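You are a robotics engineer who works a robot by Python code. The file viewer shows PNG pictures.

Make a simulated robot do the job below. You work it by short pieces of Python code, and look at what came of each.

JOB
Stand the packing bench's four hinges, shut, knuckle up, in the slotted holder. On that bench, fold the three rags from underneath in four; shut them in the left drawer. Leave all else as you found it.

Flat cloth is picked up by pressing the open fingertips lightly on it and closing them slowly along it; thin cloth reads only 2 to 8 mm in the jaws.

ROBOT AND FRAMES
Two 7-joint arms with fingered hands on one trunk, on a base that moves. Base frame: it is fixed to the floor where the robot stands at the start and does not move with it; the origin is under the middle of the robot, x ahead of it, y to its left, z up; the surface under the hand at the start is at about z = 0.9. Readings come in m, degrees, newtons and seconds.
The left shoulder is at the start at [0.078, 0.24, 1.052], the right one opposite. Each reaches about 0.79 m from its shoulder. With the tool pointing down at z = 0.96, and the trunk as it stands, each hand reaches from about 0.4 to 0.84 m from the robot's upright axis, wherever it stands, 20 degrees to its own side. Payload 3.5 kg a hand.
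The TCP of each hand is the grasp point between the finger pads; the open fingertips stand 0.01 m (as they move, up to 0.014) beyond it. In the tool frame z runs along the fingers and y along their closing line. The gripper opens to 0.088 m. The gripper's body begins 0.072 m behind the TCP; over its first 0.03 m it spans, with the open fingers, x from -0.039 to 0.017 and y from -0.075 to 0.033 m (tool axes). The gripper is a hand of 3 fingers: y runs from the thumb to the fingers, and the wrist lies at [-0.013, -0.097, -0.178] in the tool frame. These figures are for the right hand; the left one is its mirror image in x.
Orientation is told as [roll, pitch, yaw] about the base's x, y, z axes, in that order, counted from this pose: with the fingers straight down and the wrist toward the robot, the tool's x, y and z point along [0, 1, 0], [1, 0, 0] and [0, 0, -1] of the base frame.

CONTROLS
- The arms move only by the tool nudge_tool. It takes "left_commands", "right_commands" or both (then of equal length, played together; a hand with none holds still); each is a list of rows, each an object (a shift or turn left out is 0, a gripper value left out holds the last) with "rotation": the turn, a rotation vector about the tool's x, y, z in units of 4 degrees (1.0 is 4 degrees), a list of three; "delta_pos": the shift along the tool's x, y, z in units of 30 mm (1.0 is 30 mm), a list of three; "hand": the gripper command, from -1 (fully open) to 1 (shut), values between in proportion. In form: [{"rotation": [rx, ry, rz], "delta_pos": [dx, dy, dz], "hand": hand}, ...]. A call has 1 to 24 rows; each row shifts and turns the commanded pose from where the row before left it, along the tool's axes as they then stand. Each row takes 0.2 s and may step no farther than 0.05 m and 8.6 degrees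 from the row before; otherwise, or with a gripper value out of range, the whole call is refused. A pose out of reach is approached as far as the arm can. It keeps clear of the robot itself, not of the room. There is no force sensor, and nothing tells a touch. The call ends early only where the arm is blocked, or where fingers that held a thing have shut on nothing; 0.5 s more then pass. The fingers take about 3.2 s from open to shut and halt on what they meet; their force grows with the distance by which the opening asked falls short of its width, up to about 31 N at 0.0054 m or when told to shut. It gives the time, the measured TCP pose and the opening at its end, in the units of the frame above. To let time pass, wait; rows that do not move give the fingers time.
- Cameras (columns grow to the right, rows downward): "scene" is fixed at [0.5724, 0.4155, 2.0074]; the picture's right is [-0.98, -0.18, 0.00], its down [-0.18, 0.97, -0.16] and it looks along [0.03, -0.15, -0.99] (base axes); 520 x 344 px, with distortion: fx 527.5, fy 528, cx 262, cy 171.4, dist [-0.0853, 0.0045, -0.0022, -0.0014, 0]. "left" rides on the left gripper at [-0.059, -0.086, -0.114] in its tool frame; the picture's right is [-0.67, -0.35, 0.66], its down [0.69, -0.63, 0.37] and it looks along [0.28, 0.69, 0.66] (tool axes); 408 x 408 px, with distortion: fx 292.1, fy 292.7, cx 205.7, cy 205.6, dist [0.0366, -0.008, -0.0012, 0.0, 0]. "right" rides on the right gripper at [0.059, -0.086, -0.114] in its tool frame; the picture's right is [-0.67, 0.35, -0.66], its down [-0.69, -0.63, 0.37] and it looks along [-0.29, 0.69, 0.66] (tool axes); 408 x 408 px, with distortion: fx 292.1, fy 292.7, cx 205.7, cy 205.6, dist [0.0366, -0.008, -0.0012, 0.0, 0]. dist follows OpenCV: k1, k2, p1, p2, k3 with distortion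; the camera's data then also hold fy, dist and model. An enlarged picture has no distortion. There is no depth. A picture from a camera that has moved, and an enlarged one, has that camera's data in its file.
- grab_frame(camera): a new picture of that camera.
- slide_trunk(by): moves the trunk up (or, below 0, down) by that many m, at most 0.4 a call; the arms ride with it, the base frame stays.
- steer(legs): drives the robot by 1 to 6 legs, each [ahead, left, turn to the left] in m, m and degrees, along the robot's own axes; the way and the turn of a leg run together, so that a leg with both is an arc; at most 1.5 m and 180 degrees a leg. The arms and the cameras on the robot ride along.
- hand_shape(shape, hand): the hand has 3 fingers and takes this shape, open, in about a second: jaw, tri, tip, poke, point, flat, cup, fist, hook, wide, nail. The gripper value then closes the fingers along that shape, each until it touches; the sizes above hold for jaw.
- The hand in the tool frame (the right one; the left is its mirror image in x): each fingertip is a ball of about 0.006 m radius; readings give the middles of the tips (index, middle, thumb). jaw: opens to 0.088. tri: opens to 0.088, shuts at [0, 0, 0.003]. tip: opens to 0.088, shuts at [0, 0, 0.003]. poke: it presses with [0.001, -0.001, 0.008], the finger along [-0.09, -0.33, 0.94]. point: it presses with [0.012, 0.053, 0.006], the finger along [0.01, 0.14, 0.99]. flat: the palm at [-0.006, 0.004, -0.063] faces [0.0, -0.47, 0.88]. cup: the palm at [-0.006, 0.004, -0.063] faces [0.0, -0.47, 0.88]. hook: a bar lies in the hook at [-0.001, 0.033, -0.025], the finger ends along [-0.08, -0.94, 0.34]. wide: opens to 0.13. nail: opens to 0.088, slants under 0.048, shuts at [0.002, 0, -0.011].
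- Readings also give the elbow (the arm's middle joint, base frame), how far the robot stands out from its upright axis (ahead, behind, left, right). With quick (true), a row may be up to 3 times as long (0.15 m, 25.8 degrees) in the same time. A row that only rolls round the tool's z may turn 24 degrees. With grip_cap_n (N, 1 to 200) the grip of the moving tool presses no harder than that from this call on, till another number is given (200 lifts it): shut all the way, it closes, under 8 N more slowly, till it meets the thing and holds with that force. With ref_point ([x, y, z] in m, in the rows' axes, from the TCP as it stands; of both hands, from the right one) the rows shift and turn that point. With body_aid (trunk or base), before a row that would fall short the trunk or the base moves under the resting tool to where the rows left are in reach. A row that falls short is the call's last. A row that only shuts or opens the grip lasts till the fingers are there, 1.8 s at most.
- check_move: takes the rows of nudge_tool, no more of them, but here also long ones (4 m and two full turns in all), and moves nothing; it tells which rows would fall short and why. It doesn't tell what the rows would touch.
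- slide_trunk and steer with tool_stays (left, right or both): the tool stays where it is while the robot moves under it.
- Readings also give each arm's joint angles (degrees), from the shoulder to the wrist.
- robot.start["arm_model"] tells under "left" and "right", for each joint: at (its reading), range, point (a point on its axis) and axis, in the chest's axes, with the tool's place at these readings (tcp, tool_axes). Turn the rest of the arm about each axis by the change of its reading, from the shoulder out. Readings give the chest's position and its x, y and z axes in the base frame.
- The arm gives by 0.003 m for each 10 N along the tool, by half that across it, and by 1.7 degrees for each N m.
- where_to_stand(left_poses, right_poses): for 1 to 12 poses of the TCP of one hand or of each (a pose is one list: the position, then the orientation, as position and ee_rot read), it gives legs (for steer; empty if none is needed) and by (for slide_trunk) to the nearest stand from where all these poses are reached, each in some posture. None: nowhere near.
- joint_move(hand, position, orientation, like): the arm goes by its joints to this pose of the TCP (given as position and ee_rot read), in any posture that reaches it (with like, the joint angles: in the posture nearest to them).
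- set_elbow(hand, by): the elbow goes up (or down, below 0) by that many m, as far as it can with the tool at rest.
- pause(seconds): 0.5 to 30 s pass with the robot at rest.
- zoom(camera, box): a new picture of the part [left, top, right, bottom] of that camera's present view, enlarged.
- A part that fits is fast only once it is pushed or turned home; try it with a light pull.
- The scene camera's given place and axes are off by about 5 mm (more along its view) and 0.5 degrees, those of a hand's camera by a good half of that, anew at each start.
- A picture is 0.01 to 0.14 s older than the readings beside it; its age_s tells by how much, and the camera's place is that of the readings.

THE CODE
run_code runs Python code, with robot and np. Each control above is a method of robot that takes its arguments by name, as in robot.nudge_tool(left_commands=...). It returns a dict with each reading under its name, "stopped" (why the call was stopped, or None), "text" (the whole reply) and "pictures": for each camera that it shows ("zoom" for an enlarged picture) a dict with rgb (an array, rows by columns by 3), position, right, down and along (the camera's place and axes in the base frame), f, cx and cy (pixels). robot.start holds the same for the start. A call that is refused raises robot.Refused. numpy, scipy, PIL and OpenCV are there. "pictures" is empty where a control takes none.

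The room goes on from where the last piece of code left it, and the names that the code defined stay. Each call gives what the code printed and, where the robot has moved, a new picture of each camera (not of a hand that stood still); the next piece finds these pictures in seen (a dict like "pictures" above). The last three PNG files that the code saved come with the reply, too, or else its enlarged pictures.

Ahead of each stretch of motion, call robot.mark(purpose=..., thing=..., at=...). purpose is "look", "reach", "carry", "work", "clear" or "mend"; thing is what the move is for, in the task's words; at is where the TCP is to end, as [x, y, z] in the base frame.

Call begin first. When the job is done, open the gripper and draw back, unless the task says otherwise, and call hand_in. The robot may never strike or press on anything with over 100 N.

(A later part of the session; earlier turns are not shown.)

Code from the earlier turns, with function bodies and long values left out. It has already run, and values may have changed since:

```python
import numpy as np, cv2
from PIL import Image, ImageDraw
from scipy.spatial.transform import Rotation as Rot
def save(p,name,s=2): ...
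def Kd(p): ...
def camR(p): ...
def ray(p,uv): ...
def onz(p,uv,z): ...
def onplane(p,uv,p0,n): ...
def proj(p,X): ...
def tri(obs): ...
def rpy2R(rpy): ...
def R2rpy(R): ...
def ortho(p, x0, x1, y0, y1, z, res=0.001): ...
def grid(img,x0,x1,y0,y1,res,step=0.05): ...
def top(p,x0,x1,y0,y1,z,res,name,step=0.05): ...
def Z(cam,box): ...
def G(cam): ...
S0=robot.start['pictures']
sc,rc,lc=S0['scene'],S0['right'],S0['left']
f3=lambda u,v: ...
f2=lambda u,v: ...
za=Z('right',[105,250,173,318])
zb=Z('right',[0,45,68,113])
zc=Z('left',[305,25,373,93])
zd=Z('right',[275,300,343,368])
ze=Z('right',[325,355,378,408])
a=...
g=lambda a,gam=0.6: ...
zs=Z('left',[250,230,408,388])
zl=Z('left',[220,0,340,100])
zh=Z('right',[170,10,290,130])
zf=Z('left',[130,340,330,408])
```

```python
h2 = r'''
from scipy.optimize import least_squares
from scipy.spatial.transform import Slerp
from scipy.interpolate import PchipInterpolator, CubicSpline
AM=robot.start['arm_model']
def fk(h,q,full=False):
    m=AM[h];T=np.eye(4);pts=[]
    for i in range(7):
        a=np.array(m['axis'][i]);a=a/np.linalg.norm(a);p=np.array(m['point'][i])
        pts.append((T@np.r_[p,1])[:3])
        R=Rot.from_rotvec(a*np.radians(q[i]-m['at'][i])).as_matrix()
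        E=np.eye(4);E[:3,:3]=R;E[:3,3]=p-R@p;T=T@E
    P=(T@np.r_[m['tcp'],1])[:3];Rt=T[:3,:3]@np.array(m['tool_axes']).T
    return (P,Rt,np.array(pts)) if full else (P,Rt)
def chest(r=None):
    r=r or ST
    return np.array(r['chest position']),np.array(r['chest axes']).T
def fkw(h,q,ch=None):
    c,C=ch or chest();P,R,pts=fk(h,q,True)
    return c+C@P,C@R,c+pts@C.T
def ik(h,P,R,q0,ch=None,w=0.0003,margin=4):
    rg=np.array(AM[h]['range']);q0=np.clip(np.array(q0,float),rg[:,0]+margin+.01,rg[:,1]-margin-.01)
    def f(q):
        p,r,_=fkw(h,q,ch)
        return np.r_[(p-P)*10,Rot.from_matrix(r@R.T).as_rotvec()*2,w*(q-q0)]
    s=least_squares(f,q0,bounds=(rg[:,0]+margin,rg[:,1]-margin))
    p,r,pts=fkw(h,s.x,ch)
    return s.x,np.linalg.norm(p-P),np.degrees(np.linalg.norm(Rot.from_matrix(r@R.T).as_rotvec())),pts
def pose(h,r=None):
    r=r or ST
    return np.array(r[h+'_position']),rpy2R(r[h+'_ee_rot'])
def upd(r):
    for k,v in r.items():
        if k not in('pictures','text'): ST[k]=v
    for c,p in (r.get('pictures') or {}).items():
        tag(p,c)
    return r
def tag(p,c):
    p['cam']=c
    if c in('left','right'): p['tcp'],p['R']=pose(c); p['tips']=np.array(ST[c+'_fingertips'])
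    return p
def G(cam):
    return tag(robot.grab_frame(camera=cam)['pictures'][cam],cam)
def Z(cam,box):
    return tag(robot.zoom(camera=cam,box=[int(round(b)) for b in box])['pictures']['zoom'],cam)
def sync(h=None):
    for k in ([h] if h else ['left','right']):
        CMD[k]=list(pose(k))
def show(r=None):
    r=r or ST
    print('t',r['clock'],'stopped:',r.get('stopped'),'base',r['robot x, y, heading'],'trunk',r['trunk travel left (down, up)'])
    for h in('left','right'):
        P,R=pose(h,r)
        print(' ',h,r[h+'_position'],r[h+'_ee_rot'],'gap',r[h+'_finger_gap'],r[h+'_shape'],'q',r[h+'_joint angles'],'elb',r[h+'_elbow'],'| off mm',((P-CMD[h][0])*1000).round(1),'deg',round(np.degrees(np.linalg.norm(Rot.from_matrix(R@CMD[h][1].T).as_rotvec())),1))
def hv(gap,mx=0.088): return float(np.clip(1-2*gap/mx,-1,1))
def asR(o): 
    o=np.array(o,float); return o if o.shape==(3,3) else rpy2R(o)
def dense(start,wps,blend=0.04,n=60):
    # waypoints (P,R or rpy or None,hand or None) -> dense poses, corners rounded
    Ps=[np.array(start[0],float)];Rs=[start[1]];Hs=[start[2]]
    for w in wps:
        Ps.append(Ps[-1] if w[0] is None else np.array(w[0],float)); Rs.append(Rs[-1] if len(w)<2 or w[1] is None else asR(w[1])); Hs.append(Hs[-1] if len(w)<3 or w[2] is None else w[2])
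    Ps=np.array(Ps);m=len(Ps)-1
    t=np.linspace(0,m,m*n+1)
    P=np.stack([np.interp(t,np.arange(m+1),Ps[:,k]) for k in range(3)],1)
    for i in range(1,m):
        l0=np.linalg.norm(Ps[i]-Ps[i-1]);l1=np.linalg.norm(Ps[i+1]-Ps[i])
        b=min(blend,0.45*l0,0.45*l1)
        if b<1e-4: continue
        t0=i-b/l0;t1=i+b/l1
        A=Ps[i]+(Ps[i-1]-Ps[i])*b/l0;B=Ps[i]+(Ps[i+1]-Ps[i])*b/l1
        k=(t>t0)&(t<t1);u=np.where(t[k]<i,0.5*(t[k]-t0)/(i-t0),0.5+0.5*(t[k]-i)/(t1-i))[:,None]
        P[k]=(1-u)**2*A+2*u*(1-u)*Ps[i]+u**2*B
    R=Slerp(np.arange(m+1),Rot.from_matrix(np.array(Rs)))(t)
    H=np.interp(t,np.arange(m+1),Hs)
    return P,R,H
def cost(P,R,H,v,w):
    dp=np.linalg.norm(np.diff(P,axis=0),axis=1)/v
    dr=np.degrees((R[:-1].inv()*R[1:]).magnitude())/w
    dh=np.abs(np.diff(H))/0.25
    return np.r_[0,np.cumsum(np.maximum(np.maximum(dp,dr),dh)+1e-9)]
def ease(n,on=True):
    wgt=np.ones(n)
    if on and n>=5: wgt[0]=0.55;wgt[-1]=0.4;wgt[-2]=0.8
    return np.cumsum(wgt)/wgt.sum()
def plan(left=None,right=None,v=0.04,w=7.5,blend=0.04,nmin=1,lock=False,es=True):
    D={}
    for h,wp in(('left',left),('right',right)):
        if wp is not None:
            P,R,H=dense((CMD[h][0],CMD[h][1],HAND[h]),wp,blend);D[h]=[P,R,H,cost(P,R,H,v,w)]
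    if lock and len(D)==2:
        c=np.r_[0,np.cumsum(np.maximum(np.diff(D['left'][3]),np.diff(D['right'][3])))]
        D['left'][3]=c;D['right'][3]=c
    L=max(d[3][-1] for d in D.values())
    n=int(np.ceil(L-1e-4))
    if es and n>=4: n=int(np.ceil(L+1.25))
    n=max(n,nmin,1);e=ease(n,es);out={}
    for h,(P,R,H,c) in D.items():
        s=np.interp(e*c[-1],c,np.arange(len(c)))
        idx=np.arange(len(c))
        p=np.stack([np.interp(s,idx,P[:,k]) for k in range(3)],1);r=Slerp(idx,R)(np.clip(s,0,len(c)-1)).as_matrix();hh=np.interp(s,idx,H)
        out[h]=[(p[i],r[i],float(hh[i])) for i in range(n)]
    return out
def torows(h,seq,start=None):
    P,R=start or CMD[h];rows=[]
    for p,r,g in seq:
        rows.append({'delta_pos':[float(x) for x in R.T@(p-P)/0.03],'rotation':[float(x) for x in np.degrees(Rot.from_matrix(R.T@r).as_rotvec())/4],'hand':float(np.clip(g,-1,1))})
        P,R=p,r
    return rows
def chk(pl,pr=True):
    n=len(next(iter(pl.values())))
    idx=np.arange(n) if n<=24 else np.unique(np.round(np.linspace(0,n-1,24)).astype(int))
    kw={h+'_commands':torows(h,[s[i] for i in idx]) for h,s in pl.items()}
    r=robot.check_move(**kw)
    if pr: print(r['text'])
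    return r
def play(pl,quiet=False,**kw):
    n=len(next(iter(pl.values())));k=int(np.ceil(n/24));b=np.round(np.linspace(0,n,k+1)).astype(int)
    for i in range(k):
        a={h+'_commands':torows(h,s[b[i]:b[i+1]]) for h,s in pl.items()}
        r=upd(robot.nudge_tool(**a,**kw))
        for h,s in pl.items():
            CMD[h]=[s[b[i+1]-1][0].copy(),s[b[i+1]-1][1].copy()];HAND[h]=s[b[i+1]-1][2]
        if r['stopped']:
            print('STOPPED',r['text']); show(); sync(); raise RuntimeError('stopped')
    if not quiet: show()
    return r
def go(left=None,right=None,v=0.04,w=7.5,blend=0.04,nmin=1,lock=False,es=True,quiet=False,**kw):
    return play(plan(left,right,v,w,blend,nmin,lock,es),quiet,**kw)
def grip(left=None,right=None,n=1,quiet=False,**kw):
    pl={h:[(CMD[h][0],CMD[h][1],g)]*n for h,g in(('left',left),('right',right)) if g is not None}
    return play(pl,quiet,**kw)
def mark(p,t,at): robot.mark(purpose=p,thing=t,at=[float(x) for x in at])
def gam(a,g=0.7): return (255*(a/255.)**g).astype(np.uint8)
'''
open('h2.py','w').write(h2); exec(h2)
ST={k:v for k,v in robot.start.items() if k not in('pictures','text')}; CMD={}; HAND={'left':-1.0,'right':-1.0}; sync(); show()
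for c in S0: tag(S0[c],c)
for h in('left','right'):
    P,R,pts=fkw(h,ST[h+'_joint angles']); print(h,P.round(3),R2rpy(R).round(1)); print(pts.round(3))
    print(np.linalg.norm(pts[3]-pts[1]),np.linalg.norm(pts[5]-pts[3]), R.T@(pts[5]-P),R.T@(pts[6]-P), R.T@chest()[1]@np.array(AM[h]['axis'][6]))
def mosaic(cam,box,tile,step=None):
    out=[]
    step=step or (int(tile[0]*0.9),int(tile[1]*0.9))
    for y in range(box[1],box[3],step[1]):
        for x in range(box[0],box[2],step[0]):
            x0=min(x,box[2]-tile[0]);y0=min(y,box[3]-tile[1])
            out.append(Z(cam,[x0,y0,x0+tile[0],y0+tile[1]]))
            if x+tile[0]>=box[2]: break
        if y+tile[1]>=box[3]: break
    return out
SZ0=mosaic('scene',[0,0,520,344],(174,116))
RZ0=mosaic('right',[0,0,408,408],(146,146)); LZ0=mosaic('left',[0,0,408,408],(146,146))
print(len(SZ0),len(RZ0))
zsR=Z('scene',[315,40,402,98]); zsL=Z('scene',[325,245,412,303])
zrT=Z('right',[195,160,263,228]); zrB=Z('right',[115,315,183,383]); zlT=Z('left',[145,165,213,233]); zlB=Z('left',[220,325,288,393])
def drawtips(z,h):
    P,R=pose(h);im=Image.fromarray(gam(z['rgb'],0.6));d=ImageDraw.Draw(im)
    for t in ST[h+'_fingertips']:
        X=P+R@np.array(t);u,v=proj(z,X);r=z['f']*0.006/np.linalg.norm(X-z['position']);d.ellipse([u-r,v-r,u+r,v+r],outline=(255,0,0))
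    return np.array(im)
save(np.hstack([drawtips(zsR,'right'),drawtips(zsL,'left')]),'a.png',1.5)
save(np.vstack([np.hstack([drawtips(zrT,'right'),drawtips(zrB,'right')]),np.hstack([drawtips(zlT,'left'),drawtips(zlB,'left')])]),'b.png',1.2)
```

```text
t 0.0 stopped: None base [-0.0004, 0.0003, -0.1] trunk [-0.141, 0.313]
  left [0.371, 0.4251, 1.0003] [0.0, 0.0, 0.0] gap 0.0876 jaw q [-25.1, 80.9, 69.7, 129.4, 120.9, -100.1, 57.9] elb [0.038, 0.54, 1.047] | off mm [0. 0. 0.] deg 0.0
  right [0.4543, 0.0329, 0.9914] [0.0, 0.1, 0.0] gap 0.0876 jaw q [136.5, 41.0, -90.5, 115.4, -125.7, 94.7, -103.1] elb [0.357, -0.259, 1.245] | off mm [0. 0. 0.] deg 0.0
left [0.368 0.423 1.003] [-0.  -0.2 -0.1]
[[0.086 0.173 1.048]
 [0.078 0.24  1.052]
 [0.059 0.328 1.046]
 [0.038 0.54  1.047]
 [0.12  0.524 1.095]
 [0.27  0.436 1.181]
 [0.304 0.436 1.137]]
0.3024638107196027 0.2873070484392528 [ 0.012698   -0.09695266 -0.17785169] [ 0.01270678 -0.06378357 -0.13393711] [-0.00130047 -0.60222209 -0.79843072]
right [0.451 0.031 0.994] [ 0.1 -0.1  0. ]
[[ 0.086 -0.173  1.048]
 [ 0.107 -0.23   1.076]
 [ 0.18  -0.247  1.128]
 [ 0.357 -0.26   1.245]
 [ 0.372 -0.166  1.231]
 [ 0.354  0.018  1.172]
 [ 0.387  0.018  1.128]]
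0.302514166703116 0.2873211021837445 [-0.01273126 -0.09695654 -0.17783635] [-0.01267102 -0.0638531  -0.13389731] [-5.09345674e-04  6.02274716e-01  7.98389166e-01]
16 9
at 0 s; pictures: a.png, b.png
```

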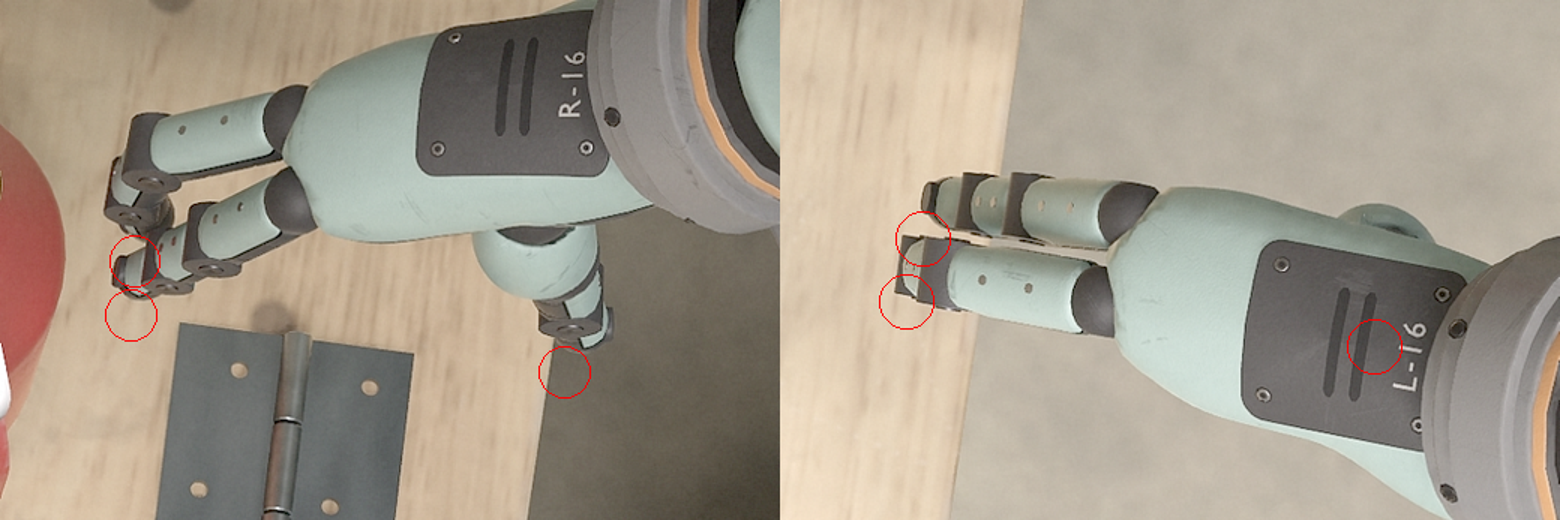

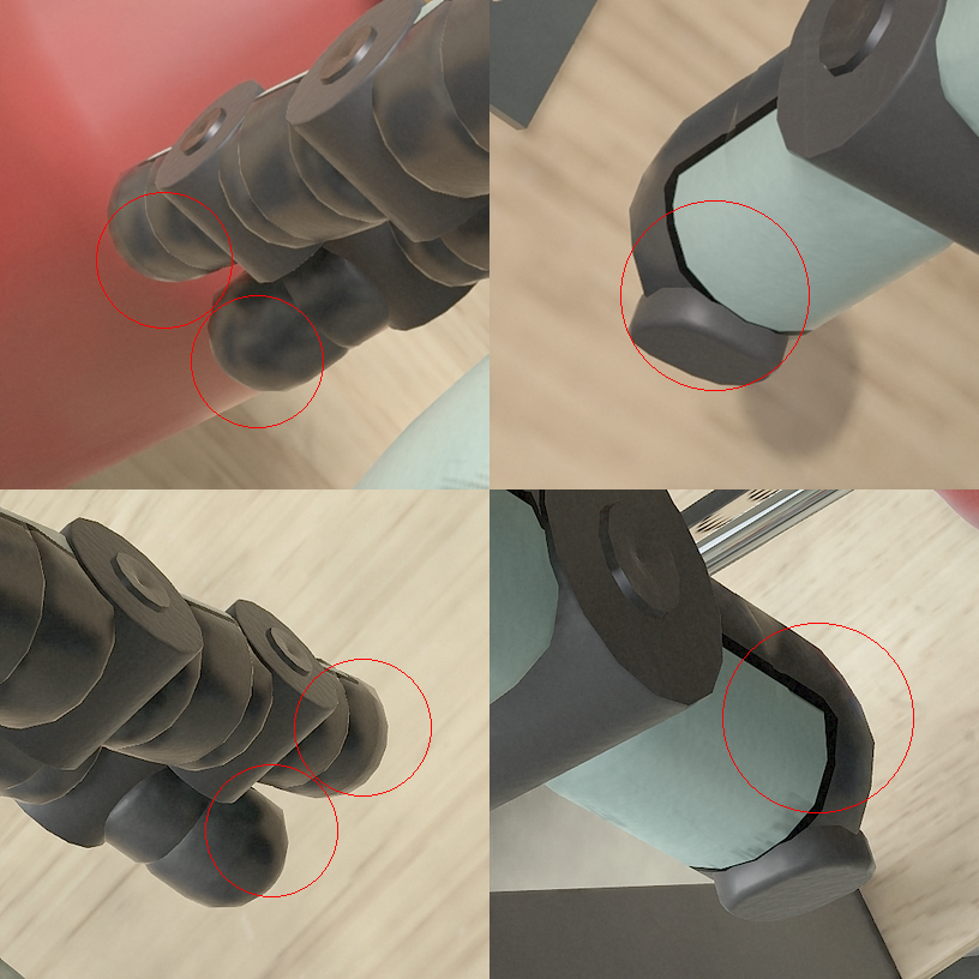

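```python
h3 = r'''
CAL={c:np.zeros(6) for c in('scene','left','right')}
ZT=0.9
def cor(p,cal=None):
    c=(cal or CAL)[p['cam']];R=camR(p);q=dict(p)
    R2=R@Rot.from_rotvec(c[:3]).as_matrix();q['position']=np.array(p['position'])+R@c[3:]
    q['right'],q['down'],q['along']=R2.T
    return q
def uvmap(p,P):
    c=(P-np.array(p['position']))@camR(p);K,d=Kd(p)
    zc=np.where(c[...,2]>1e-3,c[...,2],np.nan)
    a=c[...,0]/zc;b=c[...,1]/zc;r2=a*a+b*b
    k=1+d[0]*r2+d[1]*r2*r2+d[4]*r2**3
    aa=a*k+2*d[2]*a*b+d[3]*(r2+2*a*a); bb=b*k+d[2]*(r2+2*b*b)+2*d[3]*a*b
    u=K[0,0]*aa+K[0,2];v=K[1,1]*bb+K[1,2];bad=~(r2<2.0);u[bad]=-1e4;v[bad]=-1e4
    return u,v
def sample(view,P):
    if isinstance(view,dict): view=[view]
    acc=np.zeros(P.shape[:2]+(3,));W=np.zeros(P.shape[:2])
    for p in view:
        q=cor(p);u,v=uvmap(q,P);H,Wd=p['rgb'].shape[:2]
        w=np.clip(np.minimum(np.minimum(u-1,Wd-2-u),np.minimum(v-1,H-2-v)),0,30)*(p['f']/300.)**4
        if w.max()<=0: continue
        im=cv2.remap(p['rgb'],u.astype(np.float32),v.astype(np.float32),cv2.INTER_CUBIC)
        acc+=im*w[...,None];W+=w
    return (acc/np.maximum(W,1e-9)[...,None]).astype(np.uint8),W>0
def vortho(view,x0,x1,y0,y1,z,res):
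    xs=x1-res*np.arange(int(round((x1-x0)/res))); ys=y1-res*np.arange(int(round((y1-y0)/res)))
    Y,X=np.meshgrid(ys,xs)
    return sample(view,np.stack([X,Y,np.full(X.shape,z)],-1))
def vtop(view,x0,x1,y0,y1,z,res,name=None,step=0.05,g=0.8):
    a=grid(gam(vortho(view,x0,x1,y0,y1,z,res)[0],g),x0,x1,y0,y1,res,step)
    if name: Image.fromarray(a).save(name)
    return a
def woodmask(im):
    f=cv2.GaussianBlur(im,(0,0),2).astype(float);s=f.sum(2)+1e-6
    r,gg,b=f[...,0]/s,f[...,1]/s,f[...,2]/s
    return (s>270)&(r>0.36)&(r<0.445)&(b>0.21)&(b<0.31)
def match(va,vb,box=(0.41,0.9,-0.33,0.7),res=0.0006,T=30,Sr=25,thr=0.6,z=None,mask=woodmask):
    z=ZT if z is None else z
    A,ma=vortho(va,*box,z,res);B,mb=vortho(vb,*box,z,res)
    ma&=mask(A);mb&=mask(B)
    hp=lambda I:(lambda x:cv2.GaussianBlur(x,(0,0),1.3)-cv2.GaussianBlur(x,(0,0),5))(np.log(I.astype(np.float32).sum(2)+10))
    a,b=hp(A),hp(B);out=[]
    pa=va[0] if isinstance(va,list) else va;pb=vb[0] if isinstance(vb,list) else vb
    ca,cb=cor(pa),cor(pb)
    for i in range(T+Sr,A.shape[0]-T-Sr,T):
        for j in range(T+Sr,A.shape[1]-T-Sr,T):
            if ma[i-T-4:i+T+4,j-T-4:j+T+4].mean()<0.999 or mb[i-T:i+T,j-T:j+T].mean()<0.8: continue
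            c=cv2.matchTemplate(b[i-T-Sr:i+T+Sr+1,j-T-Sr:j+T+Sr+1],a[i-T:i+T+1,j-T:j+T+1],cv2.TM_CCOEFF_NORMED)
            k,l=np.unravel_index(c.argmax(),c.shape)
            if c[k,l]<thr or min(k,l)<1 or max(k,l)>2*Sr-1: continue
            if mb[i+k-Sr-T:i+k-Sr+T,j+l-Sr-T:j+l-Sr+T].mean()<0.999: continue
            sp=lambda m,o,p:0.5*(m-p)/(m-2*o+p)
            di=k-Sr+sp(c[k-1,l],c[k,l],c[k+1,l]);dj=l-Sr+sp(c[k,l-1],c[k,l],c[k,l+1])
            Xa=np.array([box[1]-i*res,box[3]-j*res,z]);Xb=np.array([box[1]-(i+di)*res,box[3]-(j+dj)*res,z])
            out.append(np.r_[(Xa-ca['position'])@camR(ca),(Xb-cb['position'])@camR(cb)])
    strip=lambda p:{k:v for k,v in p.items() if k!='rgb'}
    return (strip(pa),strip(pb),np.array(out).reshape(-1,6))
PAIRS=[];PTS=[]
def addpt(p,uv,X,sig=0.0007):
    PTS.append(({k:v for k,v in p.items() if k!='rgb'},ray(p,uv)[0]@camR(p),np.array(X),sig))
def calib(pr=True):
    global ZT
    cs=['scene','left','right']
    def un(x): return {c:x[6*i:6*i+6] for i,c in enumerate(cs)},x[18]
    def parts(x):
        cal,z=un(x);o=[]
        for pa,pb,m in PAIRS:
            if len(m)==0: o.append(np.zeros(0));continue
            r=[]
            for p,d in((pa,m[:,:3]),(pb,m[:,3:])):
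                q=cor(p,cal);v=d@camR(q).T;r.append(q['position']+v*((z-q['position'][2])/v[:,2])[:,None])
            o.append((r[0]-r[1])[:,:2].ravel())
        t=[]
        for p,d,X,s in PTS:
            q=cor(p,cal);c=(X-q['position'])@camR(q);t.append((c[:2]-d[:2]/d[2]*c[2])/s)
        return o,t
    def f(x):
        o,t=parts(x)
        o=[np.sign(e)*np.sqrt(2*np.log1p((e/0.0006)**2/2))*min(1,np.sqrt(20/max(len(e),1))) for e in o]
        sg=np.r_[[0.006]*3,0.004,0.004,0.008,[0.0035]*3,[0.002]*3,[0.0035]*3,[0.002]*3]
        return np.concatenate(o+t+[x[:18]/sg,[(x[18]-0.9)/0.02]])
    x=np.r_[np.concatenate([CAL[c] for c in cs]),ZT]
    s=least_squares(f,x,x_scale=0.003);cal,z=un(s.x)
    for c in cs: CAL[c]=cal[c].copy()
    ZT=z;o,t=parts(s.x)
    if pr:
        sd=np.sqrt(np.diag(np.linalg.inv(s.jac.T@s.jac)))
        for i,c in enumerate(cs): print(c,np.degrees(CAL[c][:3]).round(2),(CAL[c][3:]*1000).round(1),'sd',np.degrees(sd[6*i:6*i+3]).round(2),(sd[6*i+3:6*i+6]*1000).round(1))
        print('ZT',round(ZT,4),'+-',round(sd[18],4),[(len(e)//2,round(float(np.median(np.abs(e)))*1000,2)) for e in o if len(e)]);print([np.round(e,1).tolist() for e in t])
'''
open('h3.py','w').write(h3); exec(h3)
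def tipw(p,i): return p['tcp']+p['R']@p['tips'][i]
addpt(zrT,(174/1.2,216/1.2),tipw(zrT,0)); addpt(zrT,(273/1.2,327/1.2),tipw(zrT,1))
addpt(zlT,(320/1.2,731/1.2-408),tipw(zlT,0)); addpt(zlT,(223/1.2,844/1.2-408),tipw(zlT,1))
PR,RR=pose('right')
addpt(zsR,(137/1.5,275/1.5),PR+RR@np.array(ST['right_fingertips'][0]),0.001); addpt(zsR,((580)/1.5,326/1.5),PR+RR@np.array(ST['right_fingertips'][2]),0.001)
calib()
for it in range(2):
    PAIRS[:]=[match(SZ0,RZ0),match(SZ0,LZ0),match(RZ0,LZ0)]
    calib()
```

```text
scene [-0.32 -0.08  0.17] [-0.1  2.2  5.8] sd [0.19 0.19 0.31] [3.4 3.4 6.9]
left [0.02 0.12 0.  ] [ 3.5 -0.6  0.6] sd [0.19 0.19 0.2 ] [0.8 0.8 2. ]
right [-0.1  -0.03  0.01] [-0.9  3.   0.4] sd [0.19 0.19 0.2 ] [0.8 0.8 2. ]
ZT 0.9 +- 0.02 []
[[0.3, 0.8], [-0.5, -0.3], [-0.1, 0.5], [0.7, -0.7], [0.7, -0.4], [-0.7, 0.5]]
scene [-0.29 -0.09  0.53] [-1.5  1.8  6.5] sd [0.17 0.18 0.11] [3.2 3.3 2.6]
left [-0.1   0.02 -0.32] [ 3.8 -1.2 -0.7] sd [0.11 0.1  0.1 ] [0.6 0.6 1.2]
right [-0.11  0.06  0.19] [-1.4  3.2 -0.9] sd [0.12 0.15 0.11] [0.7 0.5 1. ]
ZT 0.9014 +- 0.0009 [(40, 0.19), (173, 0.09)]
[[0.3, 0.6], [-0.5, -0.6], [-0.1, 0.7], [0.8, -0.7], [1.0, -0.4], [-0.3, -0.0]]
scene [-0.27 -0.07  0.51] [-1.7  2.2  6.4] sd [0.17 0.18 0.11] [3.2 3.3 2.6]
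left [-0.1   0.02 -0.33] [ 3.8 -1.2 -0.7] sd [0.11 0.1  0.1 ] [0.6 0.6 1.2]
right [-0.11  0.07  0.21] [-1.4  3.1 -0.8] sd [0.11 0.14 0.1 ] [0.7 0.5 0.9]
ZT 0.9015 +- 0.0009 [(41, 0.15), (174, 0.08)]
[[0.4, 0.7], [-0.5, -0.5], [-0.1, 0.7], [0.8, -0.7], [1.0, -0.3], [-0.4, 0.0]]
at 0 s; pictures: none, as the robot has not moved
```

```python
vtop(RZ0,0.43,0.60,-0.34,-0.12,ZT+0.008,0.00025,'a.png',step=0.01);
zH=Z('scene',[149,35,236,112])
print(zH['rgb'].shape,zH['f'])
save(gam(zH['rgb'],0.55),'b.png',2.5); save(gam(zh['rgb'],0.55),'c.png',2.5); tag(zh,'right');
```

```text
(347, 520, 3) 2348.6
at 0 s; pictures: a.png, b.png, c.png
```

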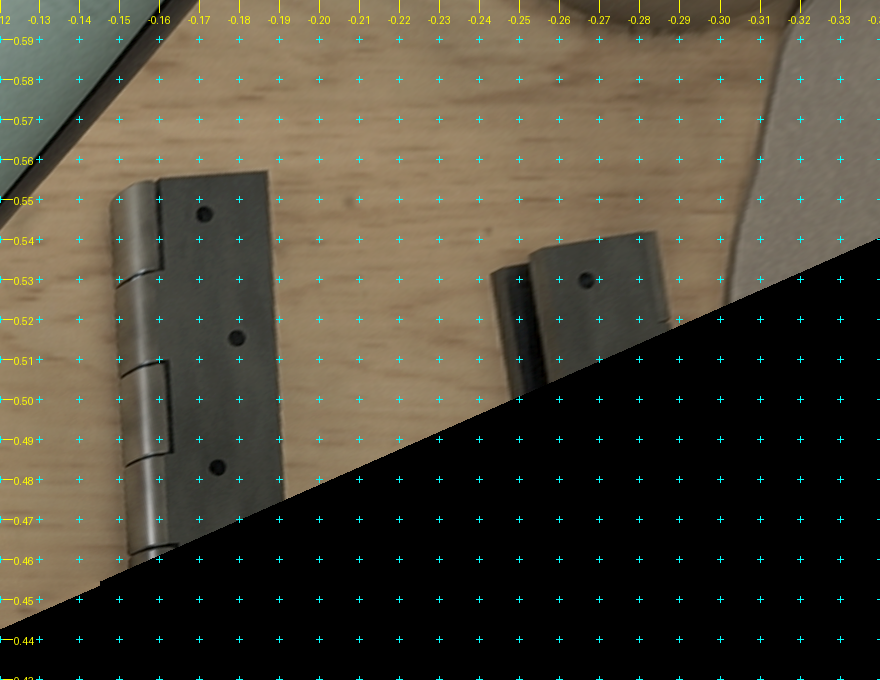

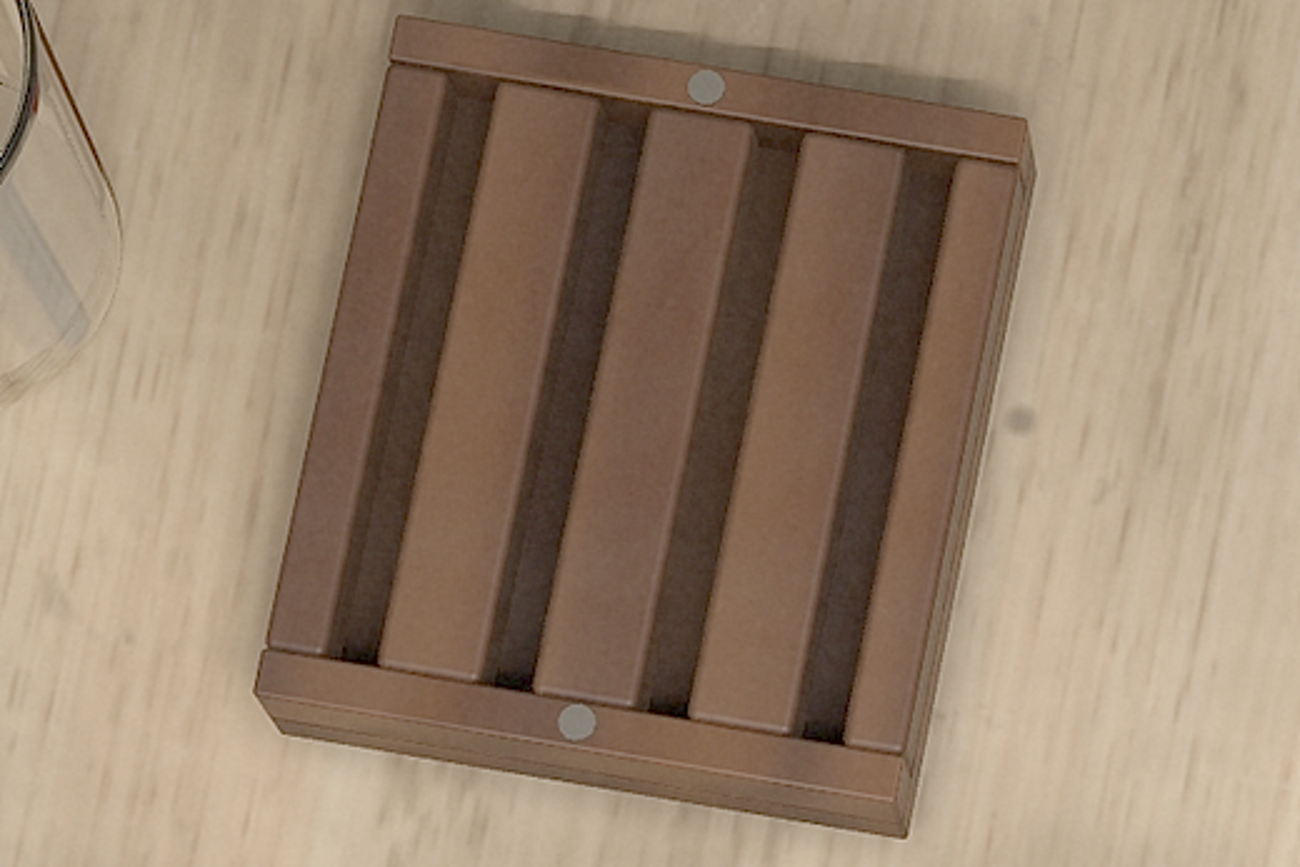

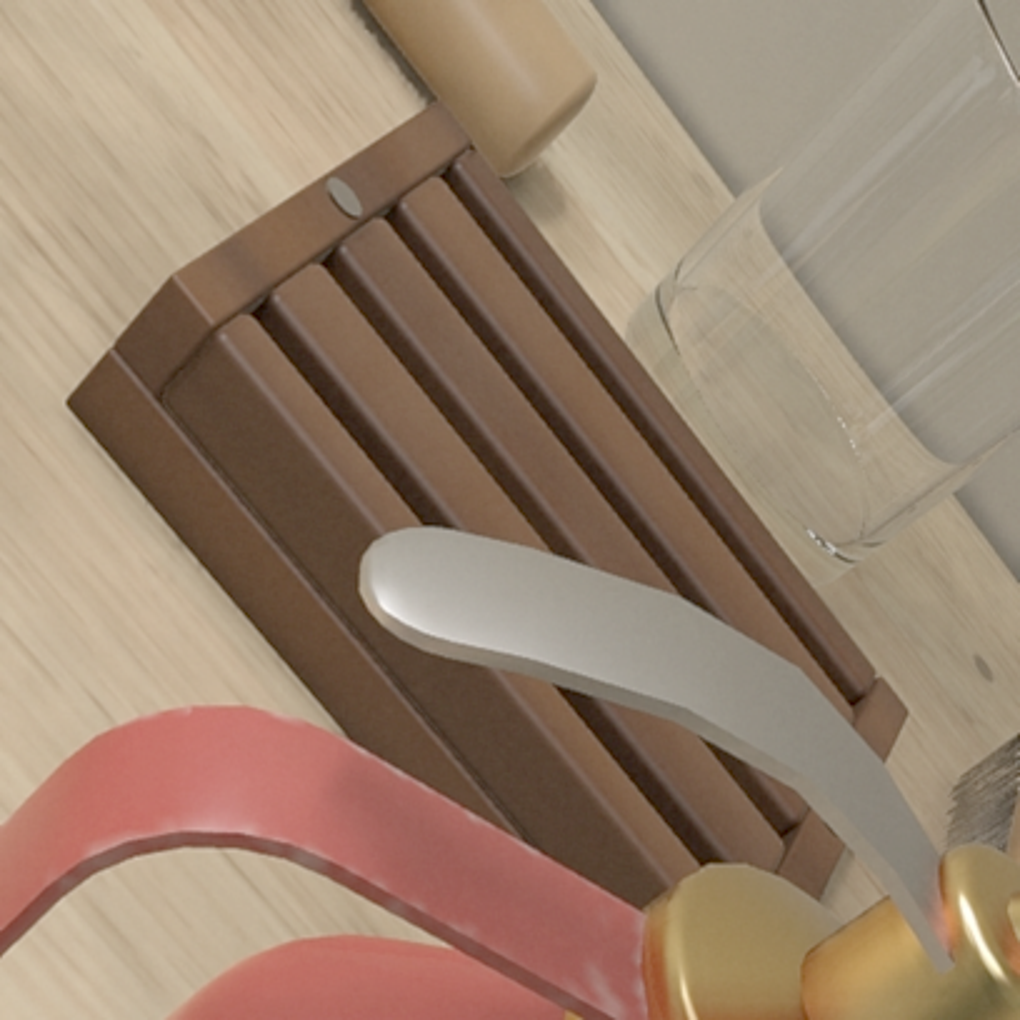

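```python
def U(u,v,s): return ((u+.5)/s-.5,(v+.5)/s-.5)
cH,ch_=cor(zH),cor(zh)
for a,b in [((577,722),(344,197)),((897,802),(175,276)),((907,837),(67,402)),((254,693),(437,102)),((398,15),(908,712))]:
    X,e=tri([(cH,U(*a,2.5)),(ch_,U(*b,2.5))]);print(X.round(4),np.round(e,4))
X=onz(ch_,U(67,402,2.5),ZT);print(X, onplane(ch_,U(112,350,2.5),X,[1,0,0]),onplane(ch_,U(175,276,2.5),X,[1,0,0]))
vtop(zH,0.725,0.875,-0.025,0.15,ZT+0.030,0.00015,'a.png',step=0.01,g=0.5);
# oil can lever tip, handle top, spout
print(tri([(cor(sc),f3(937,258)),(cor(rc),f2(432,158))]), tri([(cor(sc),f3(916,170)),(cor(rc),f2(572,240))]))
print(tri([(cor(sc),f3(762,646)),(cor(lc),f2(414,124))]), tri([(cor(sc),f3(582,584)),(cor(lc),f2(371,47))]))
```

```text
[0.7906 0.1307 0.929 ] [0.0002 0.0002]
[0.7284 0.135  0.9283] [0.0004 0.0004]
[0.7288 0.135  0.9023] [0.0002 0.0002]
[0.8523 0.1353 0.9273] [0.0002 0.0002]
[ 0.8523 -0.0017  0.9282] [0.0002 0.0002]
[0.73052094 0.13495743 0.9014834 ] [0.73052094 0.13487171 0.91254678] [0.73052094 0.13486122 0.9274452 ]
(array([0.53650321, 0.08719983, 1.01950294]), [0.0007757431251406874, 0.0007757431251407906]) (array([0.55976952, 0.03509881, 1.02876279]), [0.001503435533831491, 0.0015034355338315328])
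(array([0.60562986, 0.34731179, 0.95747027]), [0.00026927589700762635, 0.0002692758970076213]) (array([0.73080552, 0.3277887 , 0.95556989]), [3.9743703051630614e-05, 3.974370305163845e-05])
at 0 s; pictures: a.png
```

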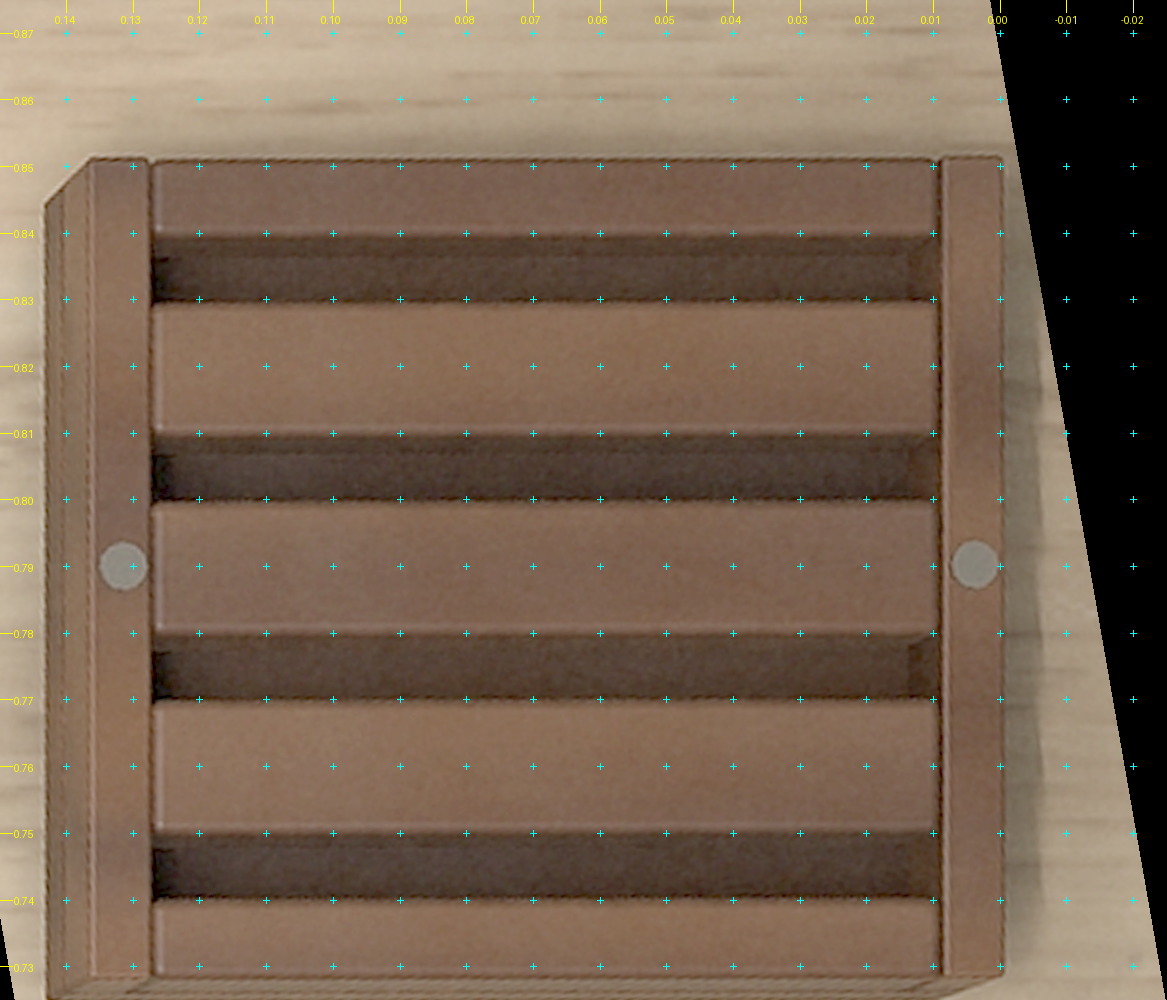

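```python
# spout: epipolar match
sp_r=[f2(620,236),f2(660,226),f2(700,222),f2(760,228),f2(810,243)]
csc,crc=cor(sc),cor(rc)
line=np.array([f3(916,170),f3(912,110),f3(903,75),f3(893,35),f3(885,0)])
for uv in sp_r:
    best=min(((tri([(csc,line[i]+(line[i+1]-line[i])*t),(crc,uv)])) for i in range(4) for t in np.linspace(0,1 if i<3 else 4,40)),key=lambda r:r[1][0]);print(best[0].round(3),round(best[1][0],4))
r=robot.where_to_stand(left_poses=[[0.835,0.087,0.94,0,0,0],[0.835,0.087,1.0,0,0,0],[0.745,0.087,0.94,0,0,0]]);print(r['text'][:600])
c0,C0=chest()
def best_ik(h,P,R,ch,q0=None,n=12,seed=0):
    rng=np.random.default_rng(seed);rg=np.array(AM[h]['range']);out=[]
    for i in range(n):
        q=np.array(ST[h+'_joint angles'] if q0 is None else q0) if i==0 else rng.uniform(rg[:,0]*.8,rg[:,1]*.8)
        s=ik(h,np.array(P),asR(R),q,ch,w=0.00003)
        if s[1]<0.002 and s[2]<1: out.append((s[0].round(0).tolist(),s[3][3].round(2).tolist()))
    return out
for d in(0.10,0.13,0.16):
    s=ik('left',np.array([0.835,0.087,0.94]),rpy2R([0,0,0]),ST['left_joint angles'],(c0+[d,0,0],C0),w=0.00003);print(d,s[0].round(0),round(s[1],4),round(s[2],1),s[3][3].round(2))
```

```text
[0.562 0.028 1.041] 0.0001
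[0.564 0.023 1.052] 0.0001
[0.567 0.016 1.061] 0.0002
[5.740e-01 1.000e-03 1.072e+00] 0.0001
[ 0.582 -0.016  1.08 ] 0.0001
legs: [[0.15, -0.075, 0.0], [0.0, 0.0, -15.0]]
by: 0.0
0.1 [  88.   15.  -13.   55.   50. -105.   58.] 0.0 0.0 [0.5  0.21 1.  ]
0.13 [-62. 143.  79. 101.  77. -41.  83.] 0.1228 20.6 [0.41 0.43 1.16]
0.16 [-62. 143.  80. 103.  79. -45.  85.] 0.1055 18.9 [0.44 0.43 1.16]
at 0 s; pictures: scene
```

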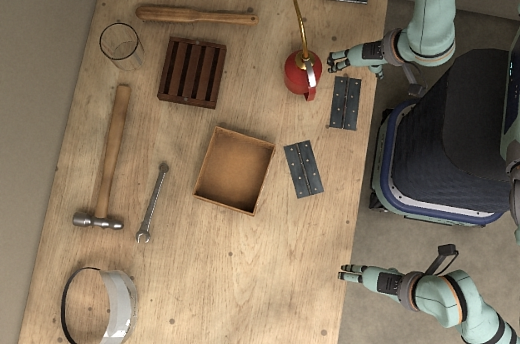

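```python
h4=r'''
def _rod(a,t):
    K=np.array([[0,-a[2],a[1]],[a[2],0,-a[0]],[-a[1],a[0],0]]);return np.eye(3)+np.sin(t)*K+(1-np.cos(t))*K@K
_A={h:(np.array(AM[h]['axis'])/np.linalg.norm(AM[h]['axis'],axis=1)[:,None],np.array(AM[h]['point']),np.radians(AM[h]['at']),np.array(AM[h]['tcp']),np.array(AM[h]['tool_axes']).T,np.radians(AM[h]['range'])) for h in AM}
def fkj(h,q,ch):
    ax,pt,at,tcp,ta,rg=_A[h];R=ch[1].copy();t=ch[0].copy();A=np.zeros((7,3));Q=np.zeros((7,3))
    for i in range(7):
        A[i]=R@ax[i];Q[i]=R@pt[i]+t
        r=_rod(ax[i],q[i]-at[i]);t=t+R@(pt[i]-r@pt[i]);R=R@r
    P=R@tcp+t
    return P,R@ta,np.vstack([np.cross(A,P-Q).T,A.T]),Q
def fik(h,P,R,q0,ch=None,it=60,m=3):
    ch=ch or chest();rg=_A[h][5];lo,hi=rg[:,0]+np.radians(m),rg[:,1]-np.radians(m);q=np.clip(np.radians(q0),lo,hi);W=np.array([1,1,1,.25,.25,.25])
    for k in range(it):
        p,r,J,Q=fkj(h,q,ch);e=np.r_[P-p,Rot.from_matrix(R@r.T).as_rotvec()]*W
        if np.linalg.norm(e)<1e-4: break
        J=J*W[:,None];free=np.ones(7,bool)
        for _ in range(3):
            Jf=J*free;dq=Jf.T@np.linalg.solve(Jf@Jf.T+3e-4*np.eye(6),e)
            bad=((q>=hi-1e-9)&(dq>0))|((q<=lo+1e-9)&(dq<0))
            if not bad.any(): break
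            free&=~bad
        q=np.clip(q+dq*min(1,0.4/max(np.abs(dq).max(),1e-9)),lo,hi)
    return np.degrees(q),np.linalg.norm(e),Q
def sols(h,P,R,ch=None,n=30,pr=True):
    rng=np.random.default_rng(0);rg=np.array(AM[h]['range']);out=[]
    for i in range(n):
        q,e,Q=fik(h,np.array(P,float),asR(R),rng.uniform(rg[:,0],rg[:,1]),ch)
        if e<1e-3 and all(np.abs(q-o[0]).max()>25 for o in out): out.append((q,Q))
    out.sort(key=lambda o:-o[1][3][2])
    if pr:
        for q,Q in out: print('   ',q.round(0),'elb',Q[3].round(2),'wr',Q[5].round(2))
    return out
def follow(h,seq,q=None,ch=None,every=4):
    q=np.array(ST[h+'_joint angles'] if q is None else q,float)
    for i,s in enumerate(seq):
        q,e,Q=fik(h,s[0],s[1],q,ch)
        if i%every==every-1 or i==len(seq)-1 or e>2e-3: print('   ',i,q.round(0),'err',round(e,4),'elb',Q[3].round(2),'wr',Q[5].round(2))
    return q
'''
open('h4.py','w').write(h4); exec(h4)
for d in(0.07,0.12):
    print('L insert d',d); sols('left',[0.835,0.087,0.94],[0,0,0],(c0+[d,0,0],C0))
print('R pick C'); sols('right',[0.525,-0.17,0.91],[0,0,92])
print('R present d=.12'); sols('right',[0.62,0.05,1.2],[0,-90,0],(c0+[.12,0,0],C0))
print('R present45 d=.12'); sols('right',[0.58,0.1,1.14],[0,-90,45],(c0+[.12,0,0],C0))
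```

```text
L insert d 0.07
    [ 116.   28. -100.   37. -102.   64. -160.] elb [0.48 0.22 1.12] wr [0.74 0.1  1.12]
    [123.  -4. 128.  36.  59.  61. 158.] elb [0.45 0.1  1.12] wr [0.74 0.1  1.12]
    [122.  -5. 124.  36. -85. -62.  11.] elb [0.45 0.1  1.11] wr [0.74 0.1  1.12]
    [ 104.   25.  -58.   36. -145.   81. -169.] elb [0.48 0.22 1.08] wr [0.74 0.1  1.12]
    [104.  -6.  61.  37. 108.  84. 155.] elb [0.46 0.12 1.05] wr [0.74 0.1  1.12]
    [ 96.  11.  -3.  36.  35. -93.  46.] elb [0.48 0.18 1.03] wr [0.74 0.1  1.12]
L insert d 0.12
    [ 134.   32. -134.   64.  127.  -44.   63.] elb [0.5  0.23 1.21] wr [0.74 0.1  1.12]
    [137. -12. 142.  64. -88. -52.  -8.] elb [0.46 0.05 1.16] wr [0.74 0.1  1.12]
    [136. -14. 138.  64.  67.  54. 144.] elb [0.46 0.05 1.15] wr [0.74 0.1  1.12]
    [ 116.   40.  -94.   65. -118.   69. -143.] elb [0.52 0.28 1.14] wr [0.74 0.1  1.12]
    [  99.   37.  -60.   64. -150.   90. -158.] elb [0.53 0.29 1.07] wr [0.74 0.1  1.12]
    [ 94. -16.  48.  64. 108. 102. 142.] elb [0.48 0.08 0.99] wr [0.74 0.1  1.12]
    [  83.   10.   -4.   63.   44. -114.   59.] elb [0.52 0.2  0.97] wr [0.74 0.1  1.12]
R pick C
    [ 139.   62. -141.   96.  -17.   53.   74.] elb [ 0.32 -0.37  1.24] wr [ 0.54 -0.27  1.09]
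    [ 141.   -3.  144.   96.  -52. -118. -105.] elb [ 0.35 -0.08  1.19] wr [ 0.54 -0.27  1.09]
    [140.  -3. 144.  96.  48. 118.  -4.] elb [ 0.35 -0.08  1.19] wr [ 0.54 -0.27  1.09]
    [103.  74. -86.  97. -66.  69. 102.] elb [ 0.32 -0.44  1.13] wr [ 0.54 -0.27  1.09]
    [124. -17. 116.  97.  35. 161. -33.] elb [ 0.35 -0.05  1.1 ] wr [ 0.54 -0.27  1.09]
    [ 80.  68. -52.  96. 141. -86. -24.] elb [ 0.32 -0.45  1.05] wr [ 0.54 -0.27  1.09]
    [  64.   51.  -21.   96. -122.  115.   99.] elb [ 0.33 -0.41  0.96] wr [ 0.54 -0.27  1.09]
    [  63.   48.  -18.   95.  134. -119.   -2.] elb [ 0.33 -0.4   0.95] wr [ 0.54 -0.27  1.09]
    [  61.   36.   -5.   95. -153.  141.   82.] elb [ 0.34 -0.36  0.91] wr [ 0.54 -0.27  1.09]
    [  60.   31.   -1.   95.  141. -152.   20.] elb [ 0.34 -0.34  0.9 ] wr [ 0.54 -0.27  1.09]
R present d=.12
    [ 108.   29.  -71.  120.   21. -140.  129.] elb [ 0.53 -0.24  1.1 ] wr [0.44 0.04 1.1 ]
    [  80.   10.  -45.  119.   95.   99. -162.] elb [ 0.5  -0.19  0.94] wr [0.44 0.04 1.1 ]
    [ 77.   7. -43. 119. -28. -95.  75.] elb [ 0.49 -0.18  0.92] wr [0.44 0.04 1.1 ]
    [  59.  -17.  -30.  118.   97.   60. -166.] elb [ 0.4  -0.09  0.85] wr [0.44 0.04 1.1 ]
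R present45 d=.12
    [ 143.   34. -121.  128.   15. -125. -168.] elb [ 0.47 -0.22  1.26] wr [ 0.46 -0.03  1.04]
    [101.  42. -80. 129. 111.  87. -92.] elb [ 0.52 -0.31  1.08] wr [ 0.46 -0.03  1.04]
    [ 77.  33. -56. 128. -27. -64. 109.] elb [ 0.5  -0.3   0.95] wr [ 0.46 -0.03  1.04]
    [  62.   19.  -42.  127.  130.   46. -123.] elb [ 0.46 -0.26  0.87] wr [ 0.46 -0.03  1.04]
    [ 50.   1. -31. 127.  -9. -34.  42.] elb [ 0.4  -0.19  0.81] wr [ 0.46 -0.03  1.04]
    [ 40. -19. -23. 126.  25. -33.  -7.] elb [ 0.33 -0.11  0.8 ] wr [ 0.46 -0.03  1.04]
at 0 s; pictures: none, as the robot has not moved
```

```python
pl=plan(right=[([0.455,-0.08,1.0],[0,0,45],hv(0.07)),([0.52,-0.170,0.965],[0,0,87.5],hv(0.05))],blend=0.06)
follow('right',pl['right']); r=chk(pl)
```

```text
3 [ 129.   62.  -87.  126. -121.   75. -128.] err 0.0001 elb [ 0.34 -0.37  1.22] wr [ 0.37 -0.09  1.17]
    7 [ 139.   76. -111.  125.  -90.   42. -169.] err 0.0188 elb [ 0.28 -0.42  1.23] wr [ 0.41 -0.18  1.16]
    8 [ 158.   74. -137.  126.  -85.   25. -169.] err 0.0618 elb [ 0.26 -0.44  1.23] wr [ 0.41 -0.21  1.15]
    9 [ 161.   76. -144.  126.  -92.   21. -169.] err 0.098 elb [ 0.25 -0.45  1.23] wr [ 0.41 -0.23  1.14]
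    10 [ 155.   68. -144.  128.  -94.   10. -169.] err 0.0957 elb [ 0.27 -0.39  1.28] wr [ 0.41 -0.21  1.11]
    11 [ 152.   69. -144.  127. -100.    7. -169.] err 0.1137 elb [ 0.27 -0.39  1.27] wr [ 0.42 -0.22  1.09]
    12 [ 151.   69. -144.  127. -103.    6. -169.] err 0.1225 elb [ 0.28 -0.4   1.27] wr [ 0.42 -0.22  1.09]
right hand would fall short: row 8, 9, 10, 11, 12, 13 (row 8: joint 7 at its end (1 is at the shoulder); short by 0.009 m and 3.0 degrees; another posture of the arm reaches the last pose; with body_aid the robot looks for a place from which the rows are in reach)
right fingertips at the last pose, as now bent (base frame): [[0.516, -0.122, 0.965], [0.53, -0.121, 0.964], [0.517, -0.221, 0.965]]
at 0 s; pictures: scene
```

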